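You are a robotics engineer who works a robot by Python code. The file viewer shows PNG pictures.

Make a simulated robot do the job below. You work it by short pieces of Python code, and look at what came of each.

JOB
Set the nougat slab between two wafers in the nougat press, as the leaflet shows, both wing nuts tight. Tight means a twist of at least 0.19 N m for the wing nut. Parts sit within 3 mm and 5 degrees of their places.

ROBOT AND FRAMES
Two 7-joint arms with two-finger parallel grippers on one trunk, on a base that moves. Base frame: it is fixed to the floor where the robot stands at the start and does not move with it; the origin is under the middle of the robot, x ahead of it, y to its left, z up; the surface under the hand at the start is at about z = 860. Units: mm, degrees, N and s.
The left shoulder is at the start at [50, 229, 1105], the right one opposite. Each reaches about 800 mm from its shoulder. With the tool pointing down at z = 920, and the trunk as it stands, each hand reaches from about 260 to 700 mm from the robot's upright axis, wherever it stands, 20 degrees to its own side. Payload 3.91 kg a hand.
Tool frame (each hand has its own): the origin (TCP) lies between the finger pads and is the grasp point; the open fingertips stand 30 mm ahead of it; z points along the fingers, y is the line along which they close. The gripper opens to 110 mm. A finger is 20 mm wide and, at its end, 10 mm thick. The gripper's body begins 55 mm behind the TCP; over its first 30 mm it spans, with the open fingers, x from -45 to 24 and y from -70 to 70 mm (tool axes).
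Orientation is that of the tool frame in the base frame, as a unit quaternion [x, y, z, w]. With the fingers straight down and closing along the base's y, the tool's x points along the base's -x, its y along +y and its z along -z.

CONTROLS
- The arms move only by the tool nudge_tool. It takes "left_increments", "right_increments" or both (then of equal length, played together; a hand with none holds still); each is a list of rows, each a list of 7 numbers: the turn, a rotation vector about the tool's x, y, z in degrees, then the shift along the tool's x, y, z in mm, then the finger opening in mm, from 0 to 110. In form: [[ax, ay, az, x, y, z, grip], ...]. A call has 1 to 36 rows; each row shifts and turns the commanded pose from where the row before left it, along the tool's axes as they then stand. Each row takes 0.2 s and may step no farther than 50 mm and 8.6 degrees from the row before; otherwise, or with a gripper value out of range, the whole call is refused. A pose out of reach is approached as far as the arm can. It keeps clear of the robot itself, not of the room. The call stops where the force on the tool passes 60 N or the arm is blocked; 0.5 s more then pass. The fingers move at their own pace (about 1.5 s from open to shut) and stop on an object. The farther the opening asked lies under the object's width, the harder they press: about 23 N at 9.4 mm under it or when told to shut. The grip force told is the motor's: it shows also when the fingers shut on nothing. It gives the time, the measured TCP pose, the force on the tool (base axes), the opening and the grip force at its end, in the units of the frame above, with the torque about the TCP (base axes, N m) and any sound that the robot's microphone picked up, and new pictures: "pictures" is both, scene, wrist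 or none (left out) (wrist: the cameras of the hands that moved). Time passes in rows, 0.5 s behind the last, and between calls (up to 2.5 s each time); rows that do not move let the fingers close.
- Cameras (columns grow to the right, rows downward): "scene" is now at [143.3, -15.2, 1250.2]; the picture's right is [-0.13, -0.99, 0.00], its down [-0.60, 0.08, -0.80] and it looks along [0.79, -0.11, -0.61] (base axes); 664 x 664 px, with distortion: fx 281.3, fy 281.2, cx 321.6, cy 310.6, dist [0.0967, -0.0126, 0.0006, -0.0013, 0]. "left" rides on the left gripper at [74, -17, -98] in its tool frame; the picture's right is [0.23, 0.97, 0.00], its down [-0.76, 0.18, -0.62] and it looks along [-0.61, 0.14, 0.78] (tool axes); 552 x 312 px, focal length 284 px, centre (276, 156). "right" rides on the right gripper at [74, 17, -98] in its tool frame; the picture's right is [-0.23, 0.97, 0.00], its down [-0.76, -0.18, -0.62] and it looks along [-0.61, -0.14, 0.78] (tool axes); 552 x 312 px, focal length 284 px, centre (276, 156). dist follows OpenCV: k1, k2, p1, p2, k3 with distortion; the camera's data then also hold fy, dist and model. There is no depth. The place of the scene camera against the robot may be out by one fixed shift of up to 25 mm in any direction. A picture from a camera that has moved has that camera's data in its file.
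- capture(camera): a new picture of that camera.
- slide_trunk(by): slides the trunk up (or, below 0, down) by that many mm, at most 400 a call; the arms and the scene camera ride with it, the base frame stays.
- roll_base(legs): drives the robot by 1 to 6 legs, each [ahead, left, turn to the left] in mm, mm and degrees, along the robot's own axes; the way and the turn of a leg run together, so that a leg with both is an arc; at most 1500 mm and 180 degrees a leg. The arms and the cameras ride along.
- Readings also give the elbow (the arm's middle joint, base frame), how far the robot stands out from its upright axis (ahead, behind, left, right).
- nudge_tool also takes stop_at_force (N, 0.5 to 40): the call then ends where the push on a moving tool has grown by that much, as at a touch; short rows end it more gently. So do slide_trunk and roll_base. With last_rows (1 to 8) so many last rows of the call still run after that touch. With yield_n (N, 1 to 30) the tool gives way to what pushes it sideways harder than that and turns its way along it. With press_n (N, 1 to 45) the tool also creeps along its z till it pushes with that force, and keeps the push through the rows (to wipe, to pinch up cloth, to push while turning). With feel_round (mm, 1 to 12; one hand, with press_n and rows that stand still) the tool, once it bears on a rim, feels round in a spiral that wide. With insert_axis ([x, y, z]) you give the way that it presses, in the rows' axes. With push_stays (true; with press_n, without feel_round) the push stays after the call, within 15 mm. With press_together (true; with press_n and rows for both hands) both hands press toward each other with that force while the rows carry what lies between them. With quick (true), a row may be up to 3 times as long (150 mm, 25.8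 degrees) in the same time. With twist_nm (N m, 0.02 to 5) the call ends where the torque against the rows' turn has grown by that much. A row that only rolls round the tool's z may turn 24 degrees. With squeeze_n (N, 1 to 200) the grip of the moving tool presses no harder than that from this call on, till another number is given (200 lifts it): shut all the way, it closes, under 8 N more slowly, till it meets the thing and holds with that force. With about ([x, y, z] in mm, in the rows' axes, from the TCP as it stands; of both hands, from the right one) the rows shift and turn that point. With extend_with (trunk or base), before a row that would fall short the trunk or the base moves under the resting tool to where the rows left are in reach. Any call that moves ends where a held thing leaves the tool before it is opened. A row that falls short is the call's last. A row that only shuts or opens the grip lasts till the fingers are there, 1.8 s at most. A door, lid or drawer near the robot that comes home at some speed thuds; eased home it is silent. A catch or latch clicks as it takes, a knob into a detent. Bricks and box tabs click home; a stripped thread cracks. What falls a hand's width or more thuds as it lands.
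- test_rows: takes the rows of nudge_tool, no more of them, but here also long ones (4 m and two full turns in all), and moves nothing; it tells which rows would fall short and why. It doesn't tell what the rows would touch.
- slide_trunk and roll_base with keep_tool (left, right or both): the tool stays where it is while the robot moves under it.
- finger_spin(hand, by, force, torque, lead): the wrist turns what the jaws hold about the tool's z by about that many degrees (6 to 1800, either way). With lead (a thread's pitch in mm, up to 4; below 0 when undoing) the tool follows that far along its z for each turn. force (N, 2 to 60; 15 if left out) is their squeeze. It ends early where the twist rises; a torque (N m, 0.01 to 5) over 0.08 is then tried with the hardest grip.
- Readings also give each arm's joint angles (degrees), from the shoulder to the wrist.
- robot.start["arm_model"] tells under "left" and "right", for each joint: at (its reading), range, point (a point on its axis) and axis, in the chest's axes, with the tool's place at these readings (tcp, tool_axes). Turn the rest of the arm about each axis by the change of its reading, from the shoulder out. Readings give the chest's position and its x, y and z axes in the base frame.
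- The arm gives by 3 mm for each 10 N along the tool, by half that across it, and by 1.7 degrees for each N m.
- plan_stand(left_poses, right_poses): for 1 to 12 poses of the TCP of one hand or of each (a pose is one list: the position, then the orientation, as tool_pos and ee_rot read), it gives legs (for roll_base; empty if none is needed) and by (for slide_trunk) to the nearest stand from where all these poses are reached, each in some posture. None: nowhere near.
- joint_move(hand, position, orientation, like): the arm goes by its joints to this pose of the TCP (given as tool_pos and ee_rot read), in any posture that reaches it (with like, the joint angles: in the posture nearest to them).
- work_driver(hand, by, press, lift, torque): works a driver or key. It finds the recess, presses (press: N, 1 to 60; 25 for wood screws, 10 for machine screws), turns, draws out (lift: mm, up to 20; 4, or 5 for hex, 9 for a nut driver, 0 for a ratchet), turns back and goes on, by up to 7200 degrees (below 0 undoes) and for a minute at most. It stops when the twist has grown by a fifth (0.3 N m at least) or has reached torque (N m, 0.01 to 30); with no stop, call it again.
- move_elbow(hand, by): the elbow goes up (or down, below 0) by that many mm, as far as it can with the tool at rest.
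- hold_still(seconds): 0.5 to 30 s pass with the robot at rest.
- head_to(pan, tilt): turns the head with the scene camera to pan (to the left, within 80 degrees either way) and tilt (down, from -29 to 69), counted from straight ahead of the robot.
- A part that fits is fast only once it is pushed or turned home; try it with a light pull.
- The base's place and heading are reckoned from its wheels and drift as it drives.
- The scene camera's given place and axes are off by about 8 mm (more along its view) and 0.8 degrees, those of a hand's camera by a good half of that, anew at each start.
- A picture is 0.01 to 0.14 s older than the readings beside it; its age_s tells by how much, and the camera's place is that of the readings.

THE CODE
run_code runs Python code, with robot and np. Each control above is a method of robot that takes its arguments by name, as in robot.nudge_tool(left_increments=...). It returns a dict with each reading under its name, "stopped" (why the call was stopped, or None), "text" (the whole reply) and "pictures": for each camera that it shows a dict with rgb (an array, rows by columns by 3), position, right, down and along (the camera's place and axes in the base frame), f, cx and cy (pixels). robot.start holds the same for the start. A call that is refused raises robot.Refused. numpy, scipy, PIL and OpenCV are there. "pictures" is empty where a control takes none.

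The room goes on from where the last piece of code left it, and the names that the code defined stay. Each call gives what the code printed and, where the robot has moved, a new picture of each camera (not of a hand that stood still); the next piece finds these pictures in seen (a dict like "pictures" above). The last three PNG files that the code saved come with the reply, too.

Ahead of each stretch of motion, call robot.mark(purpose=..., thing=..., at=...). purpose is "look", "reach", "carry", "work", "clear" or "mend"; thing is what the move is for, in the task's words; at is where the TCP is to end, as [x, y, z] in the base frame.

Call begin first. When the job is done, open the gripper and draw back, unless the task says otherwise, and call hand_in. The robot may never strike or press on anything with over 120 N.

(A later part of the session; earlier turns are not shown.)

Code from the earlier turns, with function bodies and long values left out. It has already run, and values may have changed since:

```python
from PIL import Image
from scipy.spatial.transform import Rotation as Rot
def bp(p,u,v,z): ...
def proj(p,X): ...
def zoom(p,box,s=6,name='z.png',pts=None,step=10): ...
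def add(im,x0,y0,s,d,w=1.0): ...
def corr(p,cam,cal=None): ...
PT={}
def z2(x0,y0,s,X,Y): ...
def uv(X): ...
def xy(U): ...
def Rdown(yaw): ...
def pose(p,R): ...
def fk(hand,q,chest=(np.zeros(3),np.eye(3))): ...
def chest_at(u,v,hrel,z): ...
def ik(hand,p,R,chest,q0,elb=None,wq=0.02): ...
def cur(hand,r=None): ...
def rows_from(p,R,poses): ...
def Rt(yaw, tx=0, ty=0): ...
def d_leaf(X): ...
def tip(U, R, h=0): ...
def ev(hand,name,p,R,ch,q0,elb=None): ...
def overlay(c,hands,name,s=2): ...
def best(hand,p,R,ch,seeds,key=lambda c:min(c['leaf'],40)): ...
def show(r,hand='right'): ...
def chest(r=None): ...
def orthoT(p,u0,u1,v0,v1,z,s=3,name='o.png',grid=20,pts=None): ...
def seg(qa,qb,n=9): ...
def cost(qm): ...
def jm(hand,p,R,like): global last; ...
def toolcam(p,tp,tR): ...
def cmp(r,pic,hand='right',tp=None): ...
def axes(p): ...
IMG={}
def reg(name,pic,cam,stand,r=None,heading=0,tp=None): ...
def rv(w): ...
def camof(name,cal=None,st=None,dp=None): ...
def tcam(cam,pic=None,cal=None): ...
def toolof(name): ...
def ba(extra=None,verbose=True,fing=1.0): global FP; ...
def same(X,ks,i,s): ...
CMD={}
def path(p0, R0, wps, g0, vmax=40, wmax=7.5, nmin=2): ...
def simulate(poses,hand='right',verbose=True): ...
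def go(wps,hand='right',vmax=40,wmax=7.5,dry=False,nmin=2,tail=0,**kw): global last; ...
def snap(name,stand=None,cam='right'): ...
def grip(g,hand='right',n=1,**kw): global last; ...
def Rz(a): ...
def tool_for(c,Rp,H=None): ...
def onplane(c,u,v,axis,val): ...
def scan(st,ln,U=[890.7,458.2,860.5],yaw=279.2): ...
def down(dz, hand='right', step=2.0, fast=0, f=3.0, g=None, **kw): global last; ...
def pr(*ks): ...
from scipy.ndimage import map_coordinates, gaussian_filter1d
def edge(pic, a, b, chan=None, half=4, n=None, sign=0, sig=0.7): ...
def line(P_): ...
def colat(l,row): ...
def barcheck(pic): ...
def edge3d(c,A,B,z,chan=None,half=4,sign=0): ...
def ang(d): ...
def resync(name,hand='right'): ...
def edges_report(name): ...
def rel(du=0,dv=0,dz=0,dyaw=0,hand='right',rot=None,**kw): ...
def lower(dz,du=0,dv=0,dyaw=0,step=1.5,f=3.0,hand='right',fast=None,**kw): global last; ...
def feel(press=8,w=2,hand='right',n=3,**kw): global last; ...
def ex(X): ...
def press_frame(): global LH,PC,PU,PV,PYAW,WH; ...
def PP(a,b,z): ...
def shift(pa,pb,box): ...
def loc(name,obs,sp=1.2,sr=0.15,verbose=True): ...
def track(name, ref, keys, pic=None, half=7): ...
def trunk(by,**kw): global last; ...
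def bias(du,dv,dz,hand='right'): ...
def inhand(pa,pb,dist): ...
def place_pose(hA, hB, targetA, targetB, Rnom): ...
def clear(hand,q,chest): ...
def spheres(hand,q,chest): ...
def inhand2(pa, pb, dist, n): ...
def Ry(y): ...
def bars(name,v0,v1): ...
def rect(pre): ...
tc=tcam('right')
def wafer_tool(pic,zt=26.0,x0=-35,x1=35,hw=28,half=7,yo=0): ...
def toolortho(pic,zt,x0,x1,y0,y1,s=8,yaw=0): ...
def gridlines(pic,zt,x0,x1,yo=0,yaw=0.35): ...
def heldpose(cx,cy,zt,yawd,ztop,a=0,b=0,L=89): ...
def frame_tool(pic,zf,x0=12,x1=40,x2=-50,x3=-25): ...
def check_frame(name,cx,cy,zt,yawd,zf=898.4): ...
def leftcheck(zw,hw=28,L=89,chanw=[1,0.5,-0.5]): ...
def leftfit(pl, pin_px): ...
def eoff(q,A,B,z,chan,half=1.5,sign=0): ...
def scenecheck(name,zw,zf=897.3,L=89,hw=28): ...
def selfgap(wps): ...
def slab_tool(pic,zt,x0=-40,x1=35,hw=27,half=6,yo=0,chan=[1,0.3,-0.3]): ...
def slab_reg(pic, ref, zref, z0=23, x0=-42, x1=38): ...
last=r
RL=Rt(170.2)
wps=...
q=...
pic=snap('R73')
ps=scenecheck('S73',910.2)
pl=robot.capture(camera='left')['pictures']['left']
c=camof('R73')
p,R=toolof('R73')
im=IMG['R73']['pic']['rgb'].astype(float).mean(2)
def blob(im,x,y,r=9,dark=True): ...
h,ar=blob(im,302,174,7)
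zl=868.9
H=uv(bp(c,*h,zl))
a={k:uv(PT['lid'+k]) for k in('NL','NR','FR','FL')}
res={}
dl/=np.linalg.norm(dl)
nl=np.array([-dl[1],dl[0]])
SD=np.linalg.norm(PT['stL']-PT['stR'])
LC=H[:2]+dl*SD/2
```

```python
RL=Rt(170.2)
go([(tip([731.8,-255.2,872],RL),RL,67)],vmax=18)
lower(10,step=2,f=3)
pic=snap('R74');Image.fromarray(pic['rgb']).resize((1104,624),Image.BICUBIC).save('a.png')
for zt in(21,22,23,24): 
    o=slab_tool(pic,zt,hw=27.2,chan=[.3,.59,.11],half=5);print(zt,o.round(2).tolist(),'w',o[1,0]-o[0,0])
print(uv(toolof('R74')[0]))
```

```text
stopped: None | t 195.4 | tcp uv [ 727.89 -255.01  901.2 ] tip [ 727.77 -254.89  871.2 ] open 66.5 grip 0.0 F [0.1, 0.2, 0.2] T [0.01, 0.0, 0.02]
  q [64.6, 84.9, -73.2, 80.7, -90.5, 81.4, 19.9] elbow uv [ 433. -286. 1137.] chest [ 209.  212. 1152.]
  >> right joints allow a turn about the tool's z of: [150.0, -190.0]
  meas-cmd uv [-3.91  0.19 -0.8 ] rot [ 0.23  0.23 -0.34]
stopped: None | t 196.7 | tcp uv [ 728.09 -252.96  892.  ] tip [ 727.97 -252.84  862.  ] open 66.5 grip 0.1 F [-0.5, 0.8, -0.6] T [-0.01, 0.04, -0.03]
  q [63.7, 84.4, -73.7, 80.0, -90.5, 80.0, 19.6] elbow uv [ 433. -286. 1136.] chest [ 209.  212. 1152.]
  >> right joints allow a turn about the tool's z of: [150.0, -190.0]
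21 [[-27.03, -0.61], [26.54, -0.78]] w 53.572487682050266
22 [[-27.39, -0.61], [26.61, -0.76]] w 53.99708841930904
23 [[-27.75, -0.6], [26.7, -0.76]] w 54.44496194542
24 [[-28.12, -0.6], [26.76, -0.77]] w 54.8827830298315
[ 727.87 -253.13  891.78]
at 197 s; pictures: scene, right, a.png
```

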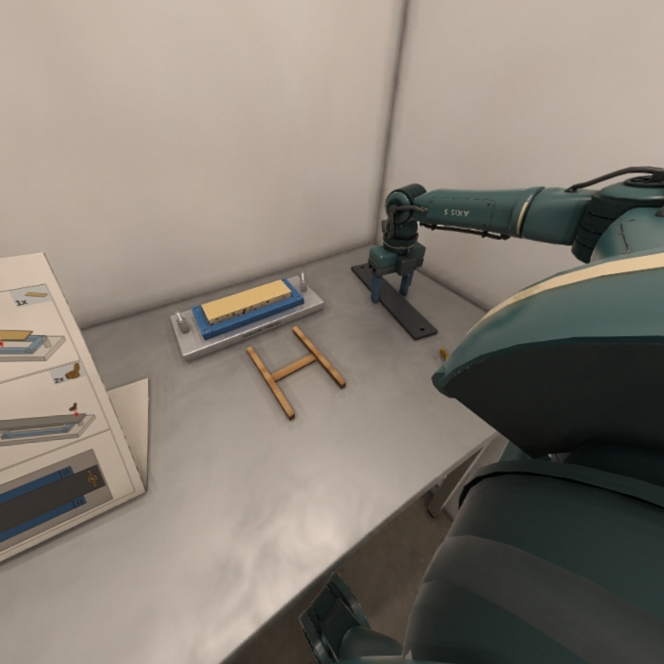

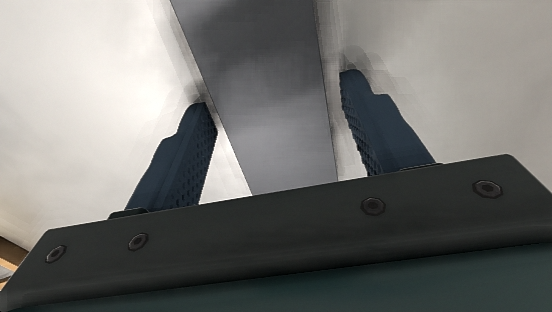

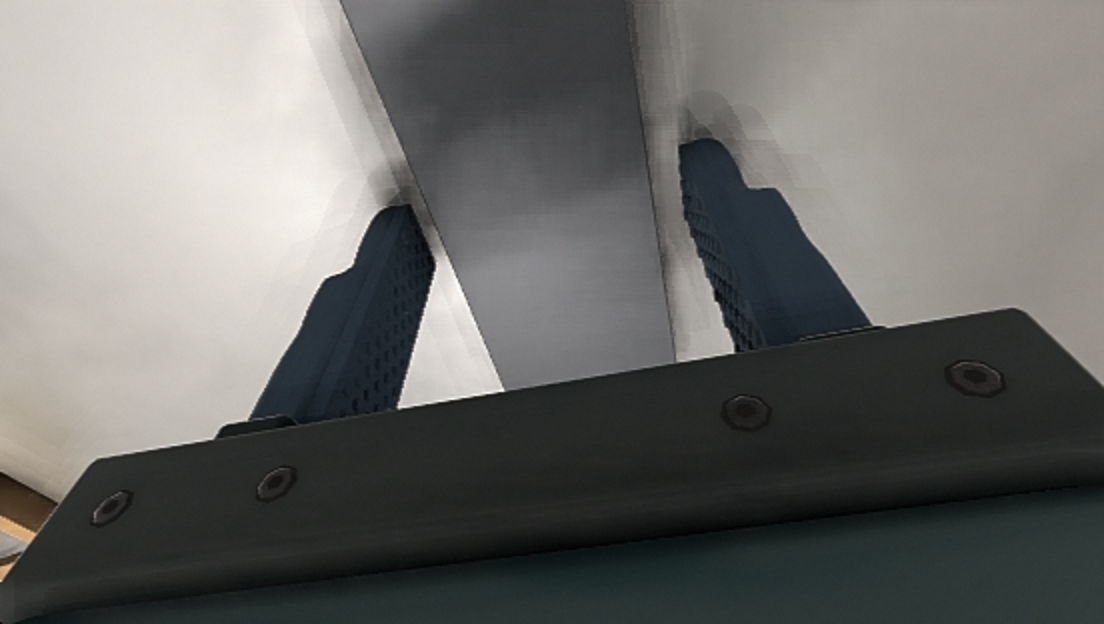

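```python
p,R,g=CMD['right']
rows=[[0,0,-0.3,2.0,-0.2,0.1,64],[0,0,-0.2,2.0,-0.1,0.1,62],[0,0,0,0,0,0,62],[0,0,0,0,0,0,0],[0,0,0,0,0,0,0]]
r=robot.nudge_tool(right_increments=rows,squeeze_n=200);last=r;show(r)
CMD['right']=(p+R.apply([4,-0.3,0.2]),R*Rot.from_rotvec([0,0,np.radians(-0.5)]),0.0)
pic=snap('R75');print(slab_tool(pic,22.8,hw=27.2,chan=[.3,.59,.11],half=4),uv(toolof('R75')[0]))
snap('S75',cam='scene')
robot.mark(purpose='carry',thing='lid',at=xy([835,51.6,942]).tolist())
rel(dz=14,vmax=5,tail=2)
print([l for l in last['text'].split('\n') if 'right_mean' in l])
pic=snap('R76');print(slab_tool(pic,22.8,hw=27.2,chan=[.3,.59,.11],half=4),uv(toolof('R76')[0]));Image.fromarray(pic['rgb']).resize((1104,624),Image.BICUBIC).save('a.png')
ps=snap('S76',cam='scene');zoom(ps,(335,235,455,350),8,'b.png');0
```

```text
stopped: None | t 198.2 | tcp uv [ 731.76 -255.24  890.7 ] tip [ 731.59 -255.12  860.7 ] open 53.6 grip 23.0 F [0.5, 0.1, -0.5] T [0.06, 0.02, 0.02]
  q [64.0, 83.5, -73.4, 78.6, -90.7, 80.5, 18.5] elbow uv [ 439. -281. 1134.] chest [ 209.  212. 1152.]
  >> right joints allow a turn about the tool's z of: [150.0, -190.0]
[[-26.77  -0.01]
 [ 27.29   0.74]] [ 731.54 -254.68  891.08]
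stopped: None | t 199.7 | tcp uv [ 732.73 -254.29  905.4 ] tip [ 732.56 -254.17  875.4 ] open 53.6 grip 23.0 F [0.1, 0.3, -3.9] T [0.0, -0.01, 0.04]
  q [65.1, 83.9, -72.3, 79.4, -90.9, 82.7, 18.9] elbow uv [ 439. -283. 1138.] chest [ 209.  211. 1152.]
  >> right joints allow a turn about the tool's z of: [150.0, -190.0]
  meas-cmd uv [-3.06  1.3  -0.4 ] rot [ 0.23  0.34 -0.5 ]
['right_mean force: [-0.32, -0.32, -3.99]']
[[-26.75   0.06]
 [ 26.83   0.55]] [ 732.2  -254.    905.44]
at 200 s; pictures: scene, right, a.png, b.png
```

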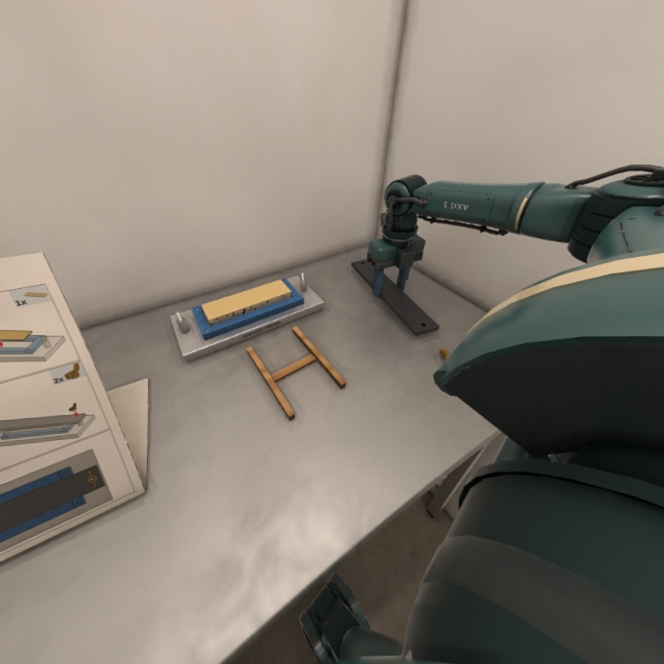

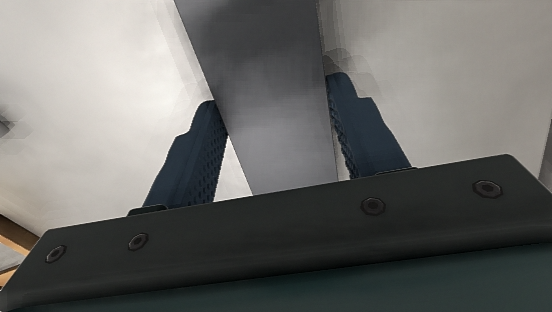

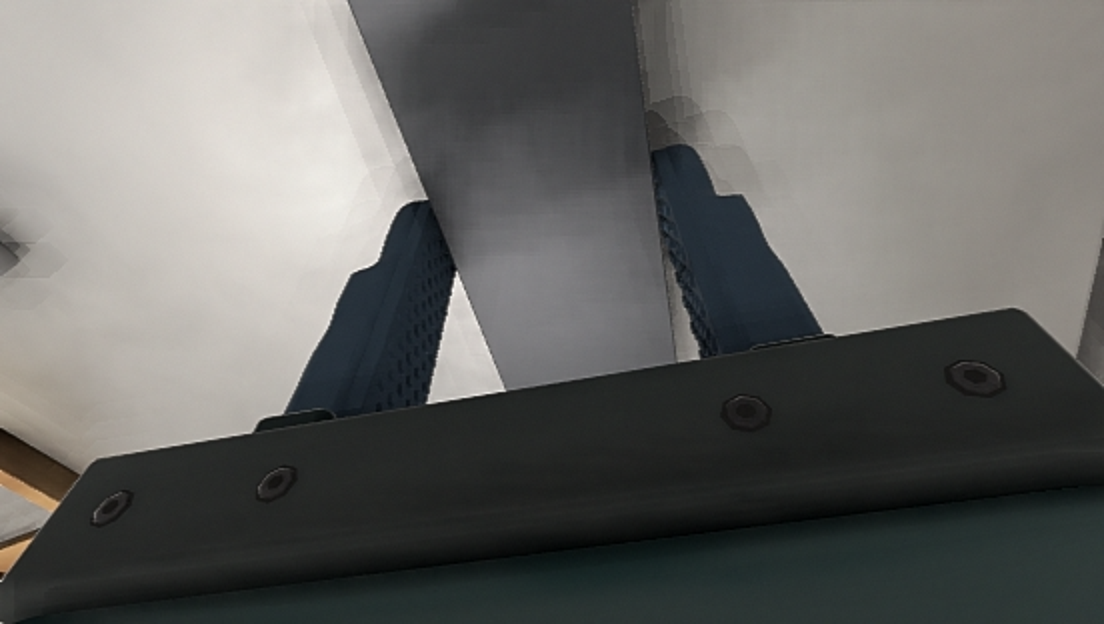

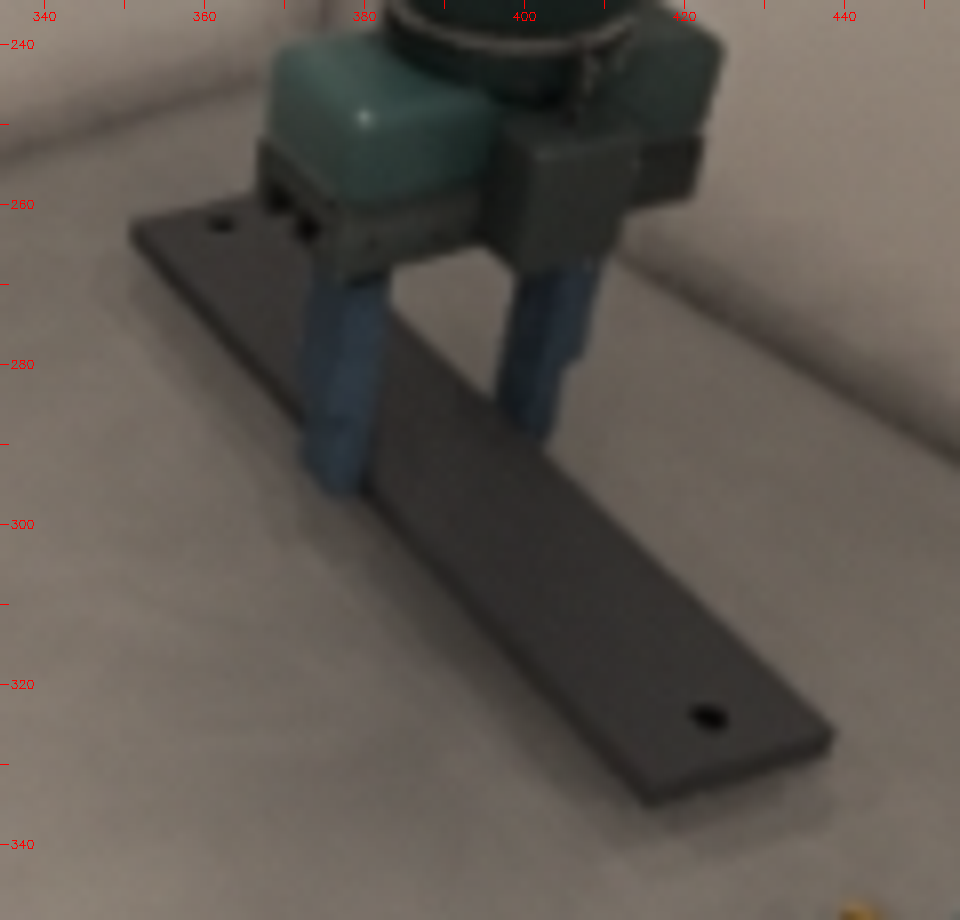

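```python
def lid_tool(pic,zt):
    q=dict(tc);q['rgb']=pic['rgb'];out=[]
    for s,segs in((-1,[(-45,-18),(13,42)]),(1,[(-45,-18),(13,36)])):
        U=[]
        for xa,xb in segs:
            a,b=proj(q,[[xa,s*27,zt],[xb,s*27,zt]]);E=edge(q,a,b,None,2.5,sig=0.6);U+=[onplane(q,*e,2,zt)[:2] for e in E]
        m,d=line(U);d=d*np.sign(d[0]);out.append((m[1]-m[0]*d[1]/d[0],np.degrees(np.arctan2(d[1],d[0]))))
    return np.array(out)
print(lid_tool(IMG['R75']['pic'],22.3),lid_tool(IMG['R76']['pic'],22.3))
LY=lid_tool(IMG['R76']['pic'],22.3)
pL,RLp=heldpose(0.3,LY[:,0].mean(),22.3,LY[:,1].mean(),919.6,L=132.6)
print(uv(pL),np.degrees((RLp*Rt(270).inv()).as_rotvec()),(uv(PT['stL'])+uv(PT['stR']))/2)
robot.mark(purpose='carry',thing='lid',at=pL.tolist())
wps=[(xy([737,-245,952]),Rt(176),0),(xy([760,-170,984]),Rt(205),0),(xy([795,-60,988]),Rt(240),0),(xy([826,25,986]),Rt(264),0),(pL+[0,0,38],RLp,0)]
go(wps,vmax=30,wmax=6.5,dry=True)
go(wps,vmax=30,wmax=6.5)
go([(pL+[0,0,27],RLp,0)],vmax=3.5,tail=1)
pic=snap('R77');print(lid_tool(pic,22.3));Image.fromarray(pic['rgb']).resize((1104,624),Image.BICUBIC).save('a.png')
ps=snap('S77',cam='scene');zoom(ps,(160,245,330,365),7,'b.png');pl=robot.capture(camera='left')['pictures']['left'];zoom(pl,(0,0,160,120),7,'c.png');0
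```

```text
[[-26.6   -0.01]
 [ 27.06  -0.31]] [[-26.58   0.04]
 [ 26.78   0.57]]
[834.93  51.32 941.9 ] [0.   0.   0.84] [835.02  51.64 931.1 ]
sim: n 19 err 0.0 end q [ 85.  42. -78.  70. -97.  97. -50.] {'leaf': 162, 'back': 77, 'rw': 62, 'lw': 614, 'tab': 24}
every row is in reach
stopped: None | t 203.9 | tcp uv [833.7   53.82 979.2 ] tip [833.64  54.03 949.2 ] open 53.6 grip 22.9 F [1.1, 0.1, -4.8] T [0.02, -0.02, -0.04]
  q [82.7, 42.0, -73.4, 70.0, -98.9, 98.9, -50.0] elbow uv [ 595. -127. 1125.] chest [ 210.  211. 1152.]
  >> right joints allow a turn about the tool's z of: [220.0, -120.0]
  meas-cmd uv [-1.23  2.5  -0.7 ] rot [ 0.4   0.11 -0.13]
stopped: None | t 205.5 | tcp uv [833.91  51.73 969.7 ] tip [833.77  51.93 939.7 ] open 53.6 grip 22.8 F [0.8, -0.4, -4.2] T [0.0, 0.03, 0.04]
  q [81.6, 42.2, -73.6, 70.0, -99.2, 97.7, -50.3] elbow uv [ 596. -129. 1123.] chest [ 210.  211. 1152.]
  >> right joints allow a turn about the tool's z of: [220.0, -120.0]
  meas-cmd uv [-1.01  0.41  0.8 ] rot [ 0.38  0.28 -0.13]
[[-28.23   0.43]
 [ 27.06  -0.74]]
at 206 s; pictures: scene, right, a.png, b.png, c.png
```

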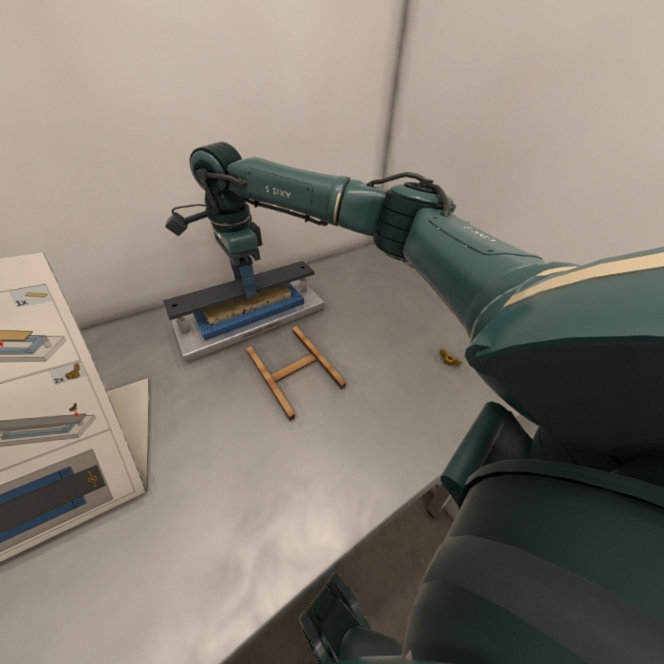

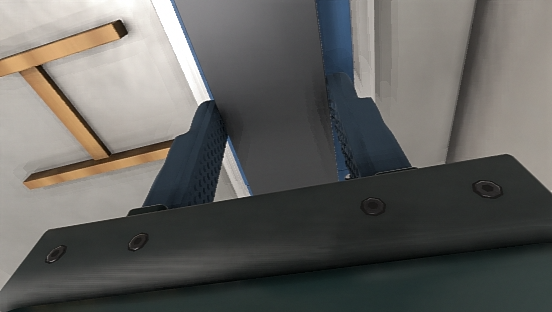

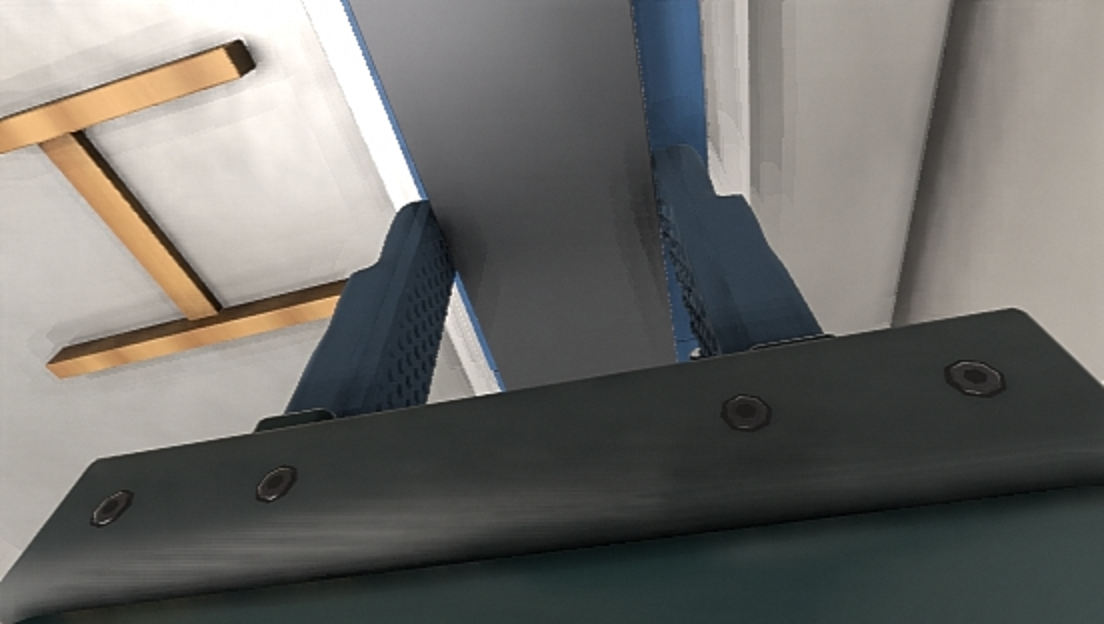

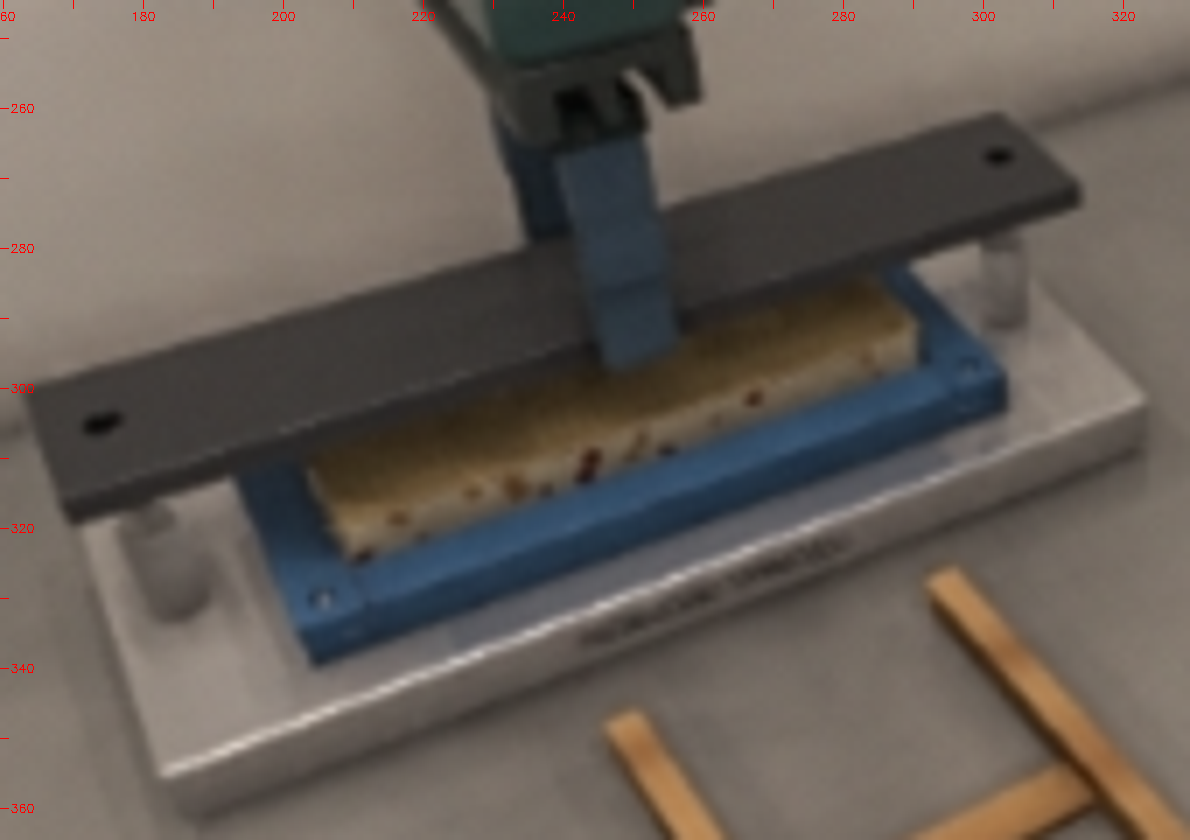

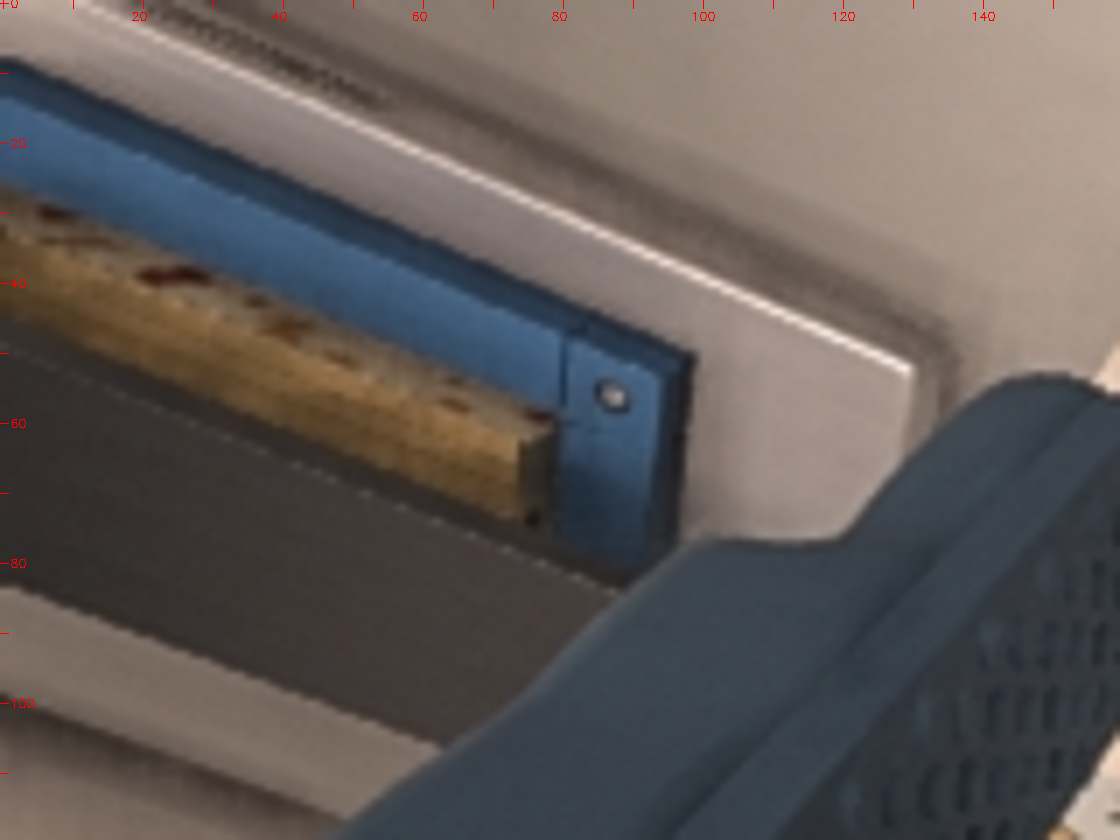

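```python
def prof_edges(pic,zt,s,segs,sign):
    im,xs,ys=toolortho(pic,zt,-52,44,s*27-5,s*27+5,s=8);g=im.astype(float).mean(2);out=[]
    for xa,xb in segs:
        pr_=g[(xs>=xa)&(xs<xb)].mean(0);d=gaussian_filter1d(pr_,1.5,order=1)*sign*s;d[np.abs(ys-s*27)>1.6]=0;i=np.argmax(d);f_=0.5*(d[i-1]-d[i+1])/(d[i-1]-2*d[i]+d[i+1])
        out.append((float((xa+xb)/2),round(float(ys[i]+f_/8),2),round(float(d[i]),1)))
    return out
segs=[(-50,-40),(-40,-30),(-30,-20),(14,22),(22,30),(30,38)]
for n_ in('R74','R75','R76'):
    print(n_,'L',prof_edges(IMG[n_]['pic'],22.3,-1,segs,1));print(n_,'R',prof_edges(IMG[n_]['pic'],22.3,1,segs,1))
c=camof('S77');im=IMG['S77']['pic']['rgb'].astype(float).mean(2)
hl,_=blob(im,174,305,4);hr,_=blob(im,302,267,3);p,R=toolof('R77');print(hl,hr,uv(p))
for h,x in((hl,132.6),(hr,-132.6)):
    X=p+R.apply([x+0.3,0.1,22.3]);U=uv(bp(c,*h,X[2]))-PC;V=uv(X)-PC;print('hole seen',round(U@PU,2),round(U@PV,2),'by arm',round(V@PU,2),round(V@PV,2),X[2].round(1))
c3=camof('S73');pp=proj(c3,[PT['stL'],PT['postLt'],PT['postLb'],PT['stR'],PT['postRt'],PT['postRb']]);print(pp)
a=zoom(IMG['S73']['pic'],(168,304,196,338),22,None,pts=pp[:3]);b=zoom(IMG['S73']['pic'],(290,264,318,298),22,None,pts=pp[3:]);Image.fromarray(np.hstack([a,b])).save('a.png')
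check_frame('R77',0.3,0.1,22.3,-0.1,zf=897.8)
print(uv(camof('S73')['position']),uv(c['position']))
```

```text
R74 L [(-45.0, -27.01, 18.3), (-35.0, -27.12, 19.9), (-25.0, -27.23, 21.6), (18.0, -27.76, 5.2), (26.0, -27.75, 15.1), (34.0, -27.82, 15.4)]
R74 R [(-45.0, 27.09, 6.9), (-35.0, 26.94, 5.4), (-25.0, 26.87, 6.5), (18.0, 26.34, 6.1), (26.0, 26.23, 6.5), (34.0, 26.05, 3.3)]
R75 L [(-45.0, -26.59, 18.1), (-35.0, -26.58, 20.1), (-25.0, -26.58, 22.2), (18.0, -26.63, 8.3), (26.0, -26.58, 14.9), (34.0, -26.6, 14.8)]
R75 R [(-45.0, 27.3, 6.3), (-35.0, 27.29, 6.4), (-25.0, 27.25, 7.1), (18.0, 27.31, 0.7), (26.0, 28.45, 3.1), (34.0, 28.44, 4.3)]
R76 L [(-45.0, -26.6, 16.8), (-35.0, -26.6, 19.3), (-25.0, -26.6, 20.0), (18.0, -26.55, 21.1), (26.0, -26.55, 22.5), (34.0, -26.56, 20.0)]
R76 R [(-45.0, 27.3, 6.3), (-35.0, 27.33, 4.7), (-25.0, 27.27, 4.8), (18.0, 27.24, 1.7), (26.0, 27.17, 3.6), (34.0, 27.13, 4.9)]
[174.12 305.02] [302.18 266.91] [833.63  51.63 969.38]
hole seen -1.7 131.24 by arm -1.81 133.07 948.0
hole seen -3.16 -132.54 by arm -0.93 -132.12 946.2
[[176.26 311.71]
 [180.03 320.06]
 [184.75 330.54]
 [301.85 271.99]
 [302.35 279.67]
 [302.97 289.42]]
near out L v 26.6 off -0.41 sd 0.04
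near out R v -44.1 off -0.6 sd 1.71
far out L v 25.2 off 0.66 sd 0.13
held point -89 -0.92 -88.52 946.5
held point 0 -1.37 0.47 947.1
held point 89 -1.82 89.47 947.7
[ 339.55  159.69 1276.75] [ 340.06  159.66 1276.95]
at 206 s; pictures: a.png
```

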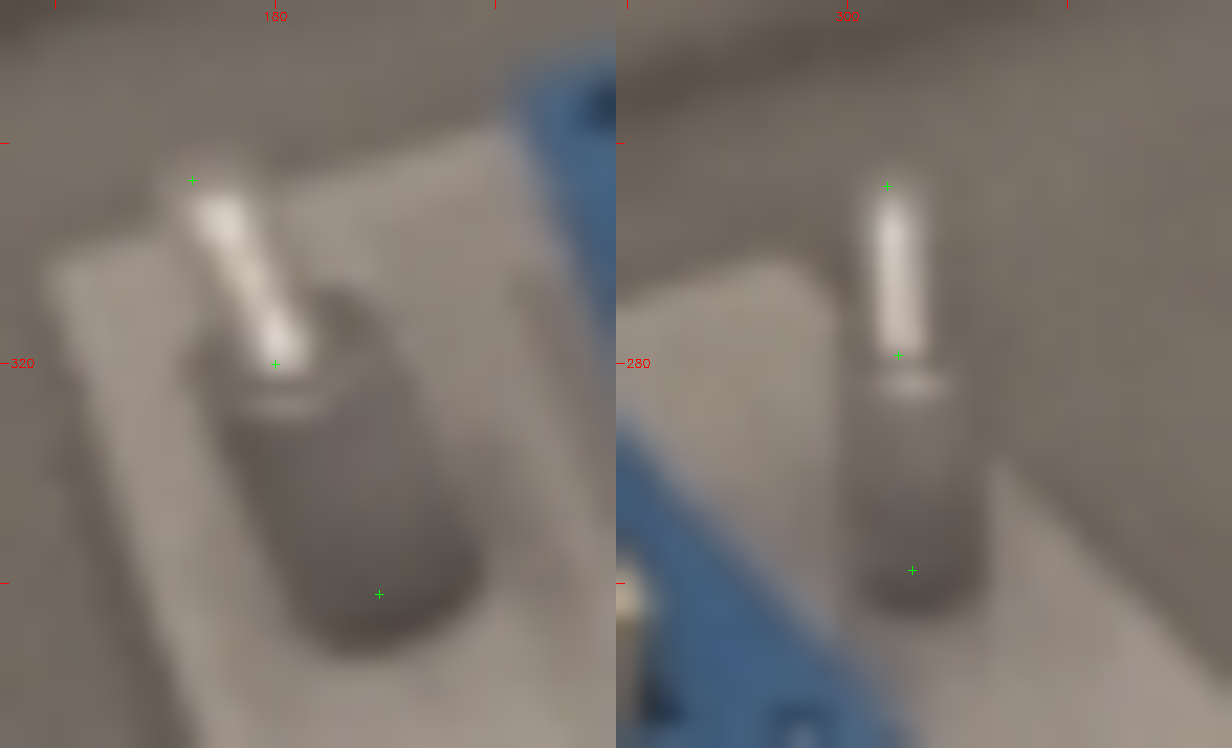

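```python
rel(du=1.0,dv=0.8,dz=-2.8,rot=[-0.55,0,-0.3],vmax=1.2,tail=1)
def lidcheck(n):
    pic=snap('R'+n);ps=snap('S'+n,cam='scene');c=camof('S'+n);im=ps['rgb'].astype(float).mean(2);p,R=toolof('R'+n)
    Rh=R*Rot.from_rotvec(np.radians([0,0.36,-0.1]))
    for x,rad in((132.6,4),(-132.6,3)):
        X=p+R.apply([-0.9,0.2,22.6])+Rh.apply([x,0,0]);h0=proj(c,X)[0];h,_=blob(im,int(round(h0[0])),int(round(h0[1])),rad)
        U=uv(bp(c,*h,X[2]))-PC;V=uv(X)-PC;print('hole px',h,'seen',round(U@PU,2),round(U@PV-x,2),'by arm',round(V@PU,2),round(V@PV-x,2),X[2].round(1))
    check_frame('R'+n,-0.9,0.2,22.6,-0.1,zf=897.8);return pic,ps
pic,ps=lidcheck('78')
```

```text
stopped: None | t 206.8 | tcp uv [834.87  52.07 965.5 ] tip [834.8  51.9 935.5] open 53.6 grip 23.0 F [-0.2, 0.4, -4.8] T [0.0, 0.0, -0.03]
  q [81.5, 41.8, -74.0, 69.7, -99.8, 97.6, -49.7] elbow uv [ 594. -126. 1119.] chest [ 210.  211. 1152.]
  >> right joints allow a turn about the tool's z of: [220.0, -120.0]
  meas-cmd uv [-1.05 -0.05 -0.6 ] rot [ 0.21  0.13 -0.22]
hole px [174.61 306.83] seen -0.2 -0.82 by arm 0.23 -0.26 942.9
hole px [302.18 267.92] seen -1.81 -0.45 by arm -0.56 -0.26 942.7
near out L v 26.7 off -0.09 sd 0.05
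near out R v -44.0 off -0.12 sd 1.9
far out L v 25.1 off 0.85 sd 0.12
held point -89 -0.43 -89.26 943.3
held point 0 -0.16 -0.26 942.8
held point 89 0.1 88.74 942.3
at 207 s; pictures: scene, right
```

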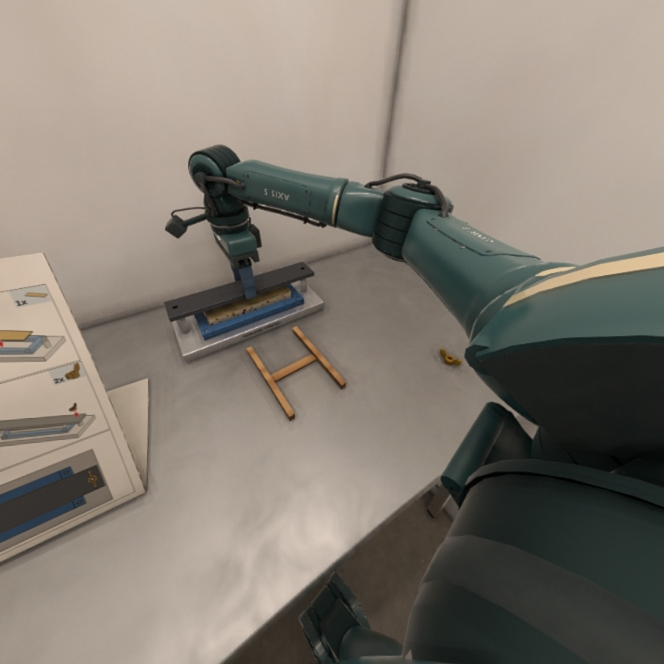

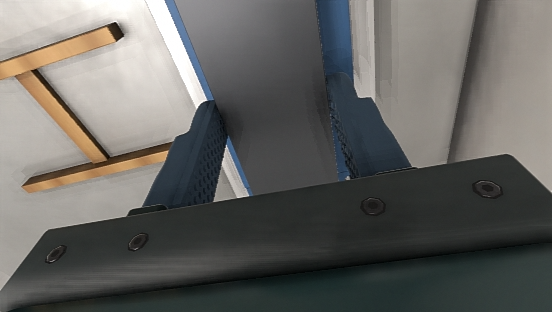

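```python
r=lower(25,du=0.3,dv=0.1,dyaw=0.1,step=1.3,f=4.5)
pic,ps=lidcheck('79') if cur('right')[0][2]>960 else (snap('R79'),snap('S79',cam='scene'))
Image.fromarray(pic['rgb']).resize((1104,624),Image.BICUBIC).save('a.png');zoom(ps,(160,245,330,365),7,'b.png');0
```

```text
stopped: stopped in row 20 (right hand): the force on the tool changed by as much as was asked; the commanded pose now lies on the row's line, as far along as the tool got | t 211.3 | tcp uv [834.    51.84 943.5 ] tip [833.93  51.67 913.5 ] open 53.6 grip 23.3 F [-0.2, 0.2, -3.1] T [-0.09, 0.02, 0.08]
  q [79.4, 41.9, -74.5, 69.7, -100.5, 95.3, -49.9] elbow uv [ 595. -128. 1112.] chest [ 210.  211. 1152.]
  >> right joints allow a turn about the tool's z of: [220.0, -120.0]
  >> stopped in row 20 (right hand): the force on the tool changed by as much as was asked; the commanded pose now lies on the row's line, as far along as the tool got
at 211 s; pictures: scene, right, a.png, b.png
```

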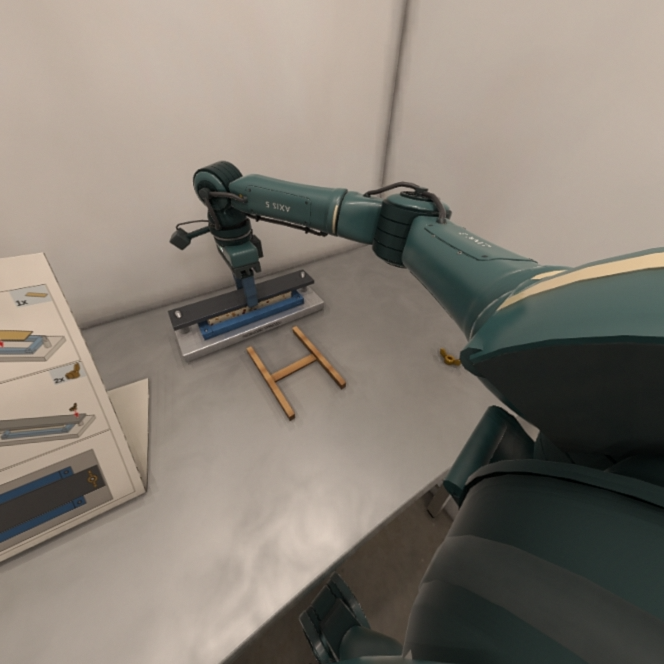

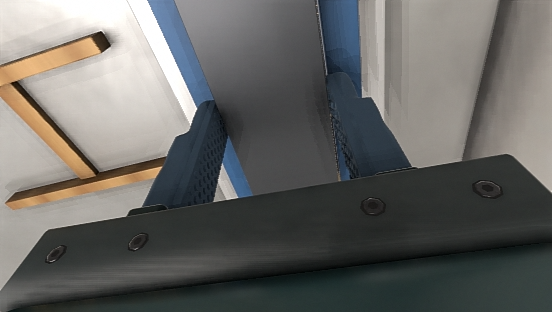

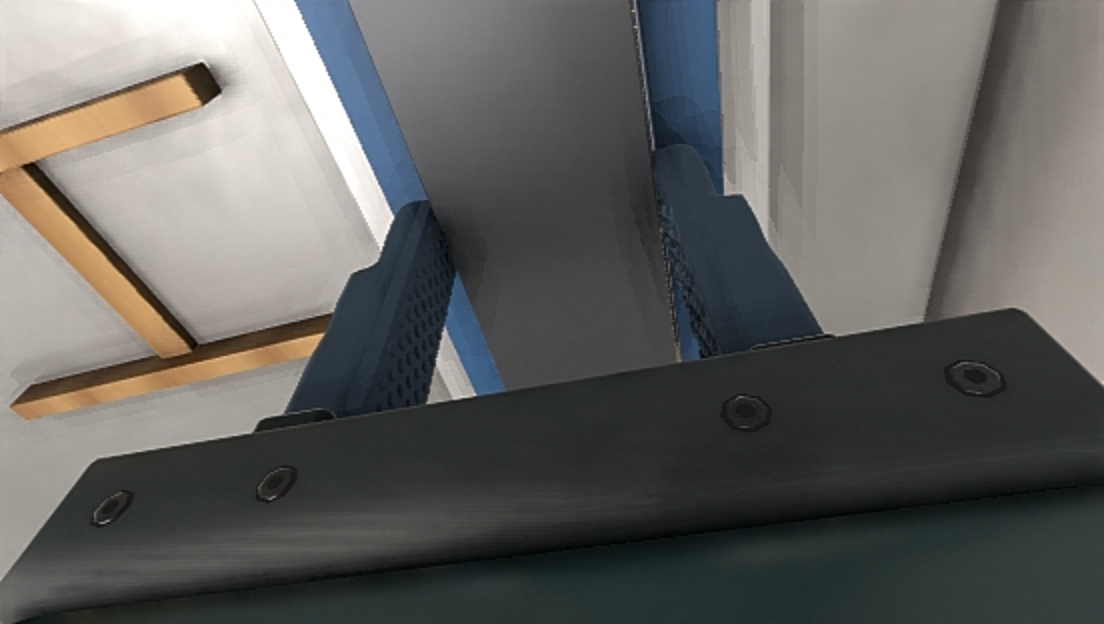

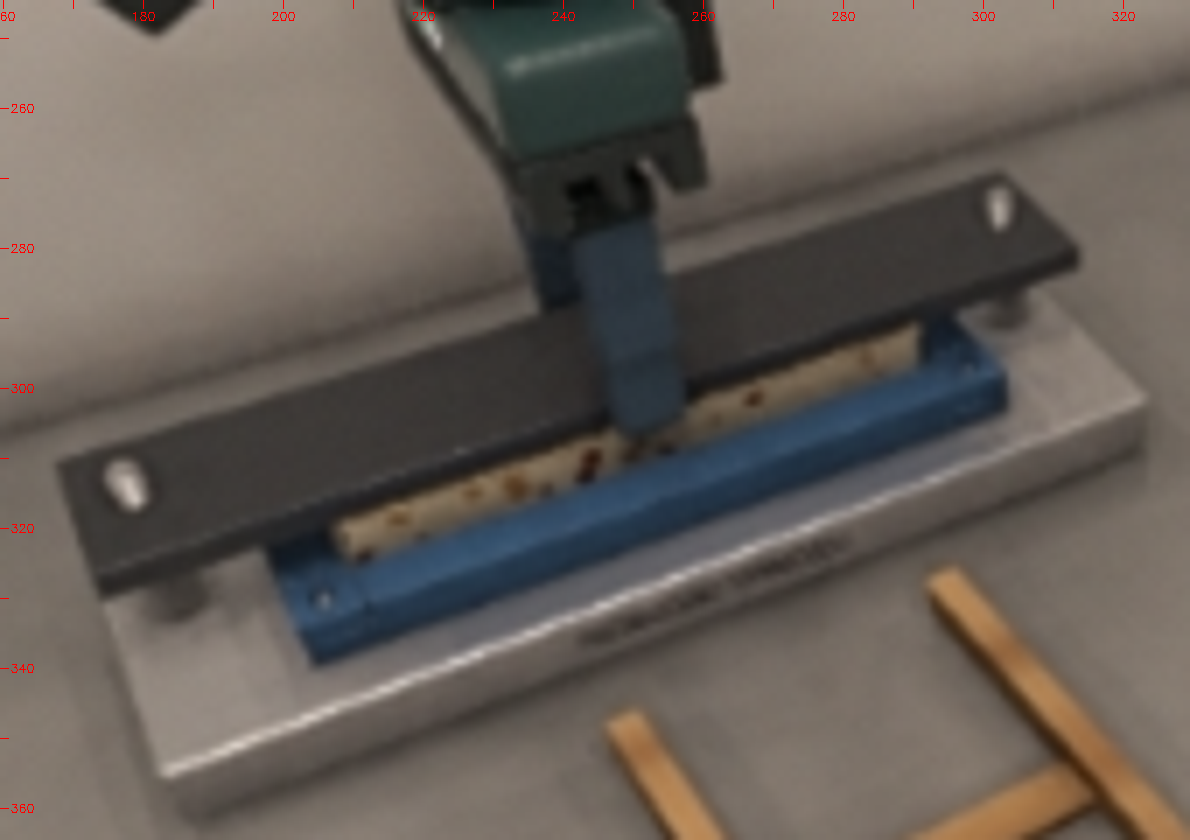

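```python
N1=uv(PT['nut1']);R1=Rt(188);p,R,g=CMD['right']
wps=[(p+[0,0,20],R,66),(tip([805,35,955],Rt(264)),Rt(264),58),(tip([660,-100,965],Rt(224)),Rt(224),44),(tip([545,-200,940],Rt(194)),Rt(194),38),(tip([N1[0],N1[1],912],R1),R1,38)]
OPEN=60
go(wps,vmax=40,dry=True)
robot.mark(purpose='clear',thing='lid',at=(p+[0,0,20]).tolist())
r=grip(66,n=1);print([l for l in r['text'].split('\n') if 'sound' in l.lower()])
pic=snap('R80');print(prof_edges(pic,22.3,-1,segs,1))
robot.mark(purpose='reach',thing='first wing nut',at=tip([N1[0],N1[1],862],R1).tolist())
go(wps,vmax=40,tail=1)
pic=snap('R81');Image.fromarray(pic['rgb']).resize((1104,624),Image.BICUBIC).save('a.png')
ps=snap('S81',cam='scene');zoom(ps,(160,245,330,365),7,'b.png');0
```

```text
sim: n 14 err 0.0 end q [ 75. 123. -86. 128. -89.  78.  11.] {'leaf': 167, 'back': 78, 'rw': 38, 'lw': 613, 'tab': 51}
every row is in reach
stopped: None | t 211.8 | tcp uv [834.13  51.66 943.6 ] tip [834.05  51.48 913.6 ] open 65.6 grip 0.0 F [0.4, 0.5, 0.4] T [-0.01, -0.02, 0.02]
  q [79.4, 41.8, -74.5, 69.6, -100.5, 95.2, -49.9] elbow uv [ 593. -126. 1113.] chest [ 209.  212. 1152.]
  >> right joints allow a turn about the tool's z of: [220.0, -120.0]
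[]
[(-45.0, -26.31, 2.4), (-35.0, -26.38, 2.4), (-25.0, -26.43, 3.3), (18.0, -26.85, 1.9), (26.0, -26.76, 2.7), (34.0, -26.81, 2.9)]
stopped: None | t 215.0 | tcp uv [ 521.23 -217.85  945.  ] tip [ 521.23 -217.91  915.  ] open 38.1 grip 0.0 F [0.6, 1.7, 0.6] T [0.0, 0.0, 0.0]
  q [73.3, 123.1, -85.0, 128.2, -88.4, 77.4, 11.3] elbow uv [ 238. -296. 1201.] chest [ 210.  211. 1155.]
  >> right joints allow a turn about the tool's z of: [160.0, -180.0]
  meas-cmd uv [ 1.11 -0.65  3.  ] rot [-0.11 -0.02  0.16]
at 215 s; pictures: scene, right, a.png, b.png
```

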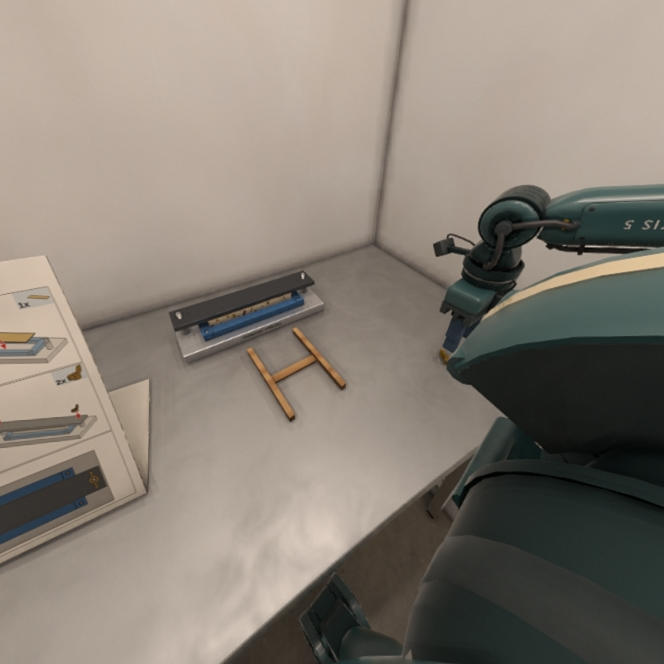

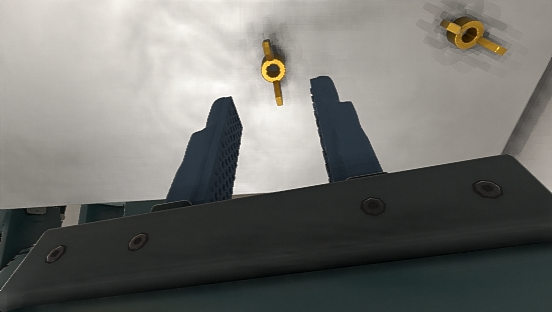

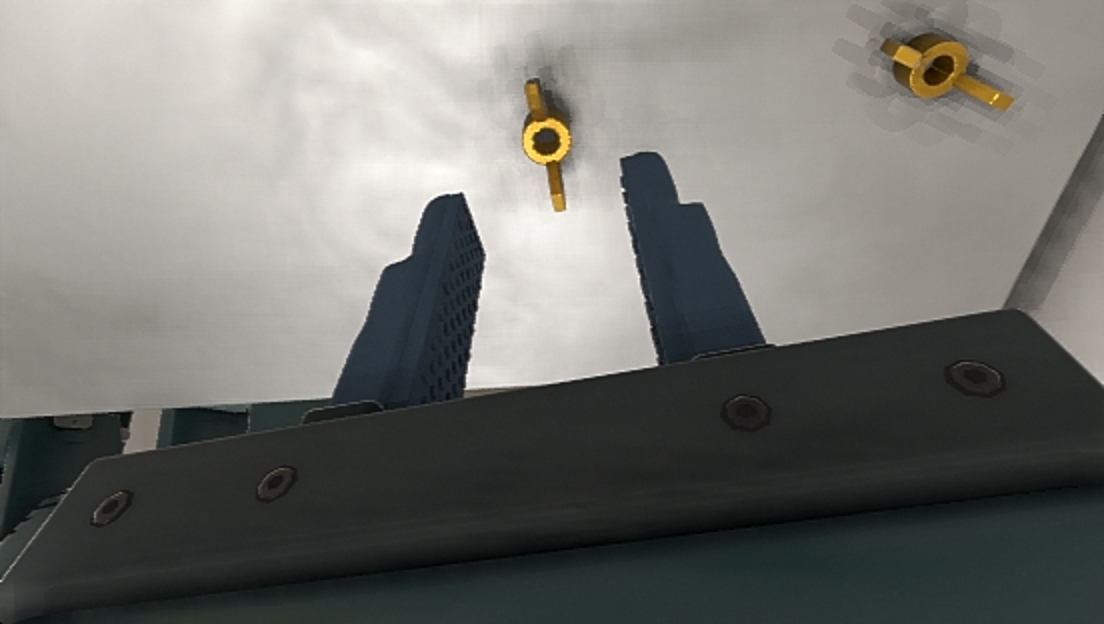

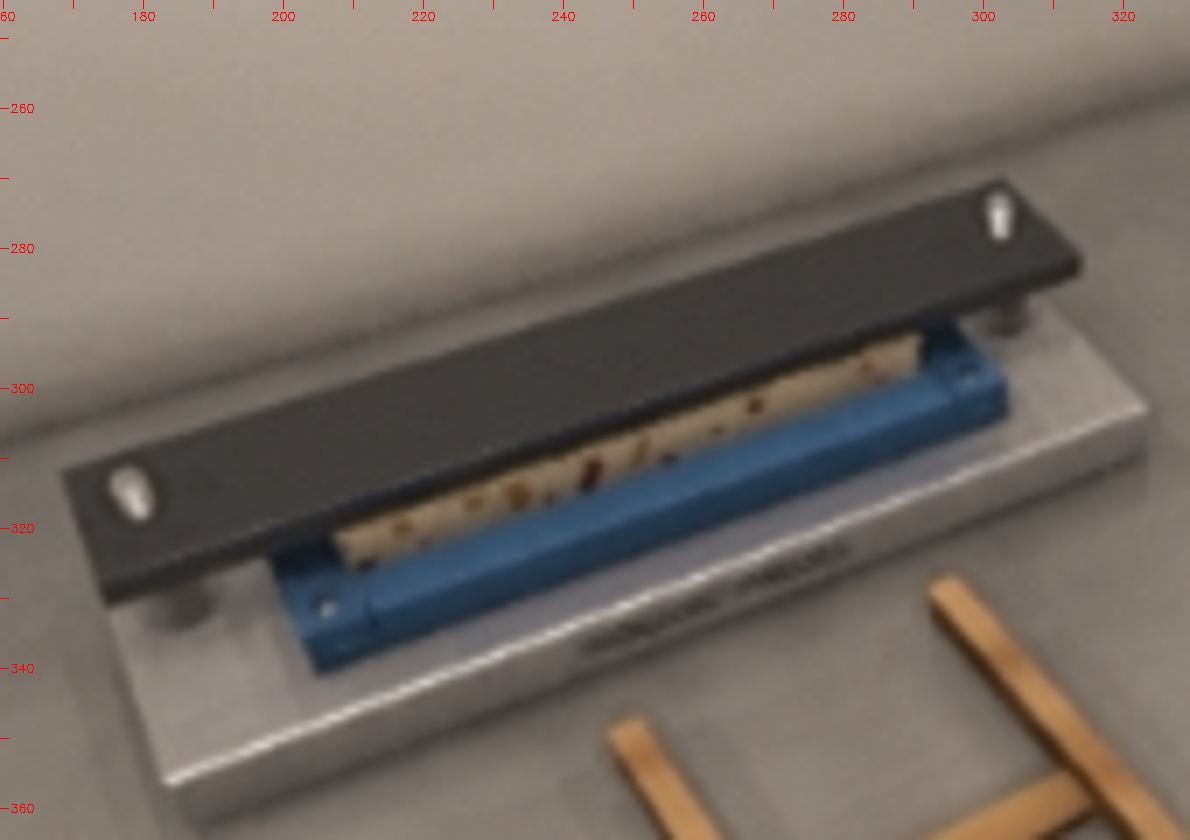

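```python
c=camof('R81');print(uv(toolof('R81')[0]))
zoom(IMG['R81']['pic'],(245,32,305,112),13,'a.png',pts=proj(c,[PT['nut1']]),step=5)
zoom(IMG['R81']['pic'],(432,5,517,65),13,'b.png',pts=proj(c,[PT['nut2']]),step=5)
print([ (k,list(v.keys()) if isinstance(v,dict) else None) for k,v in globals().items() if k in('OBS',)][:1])
```

```text
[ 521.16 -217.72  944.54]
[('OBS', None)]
at 215 s; pictures: a.png, b.png
```

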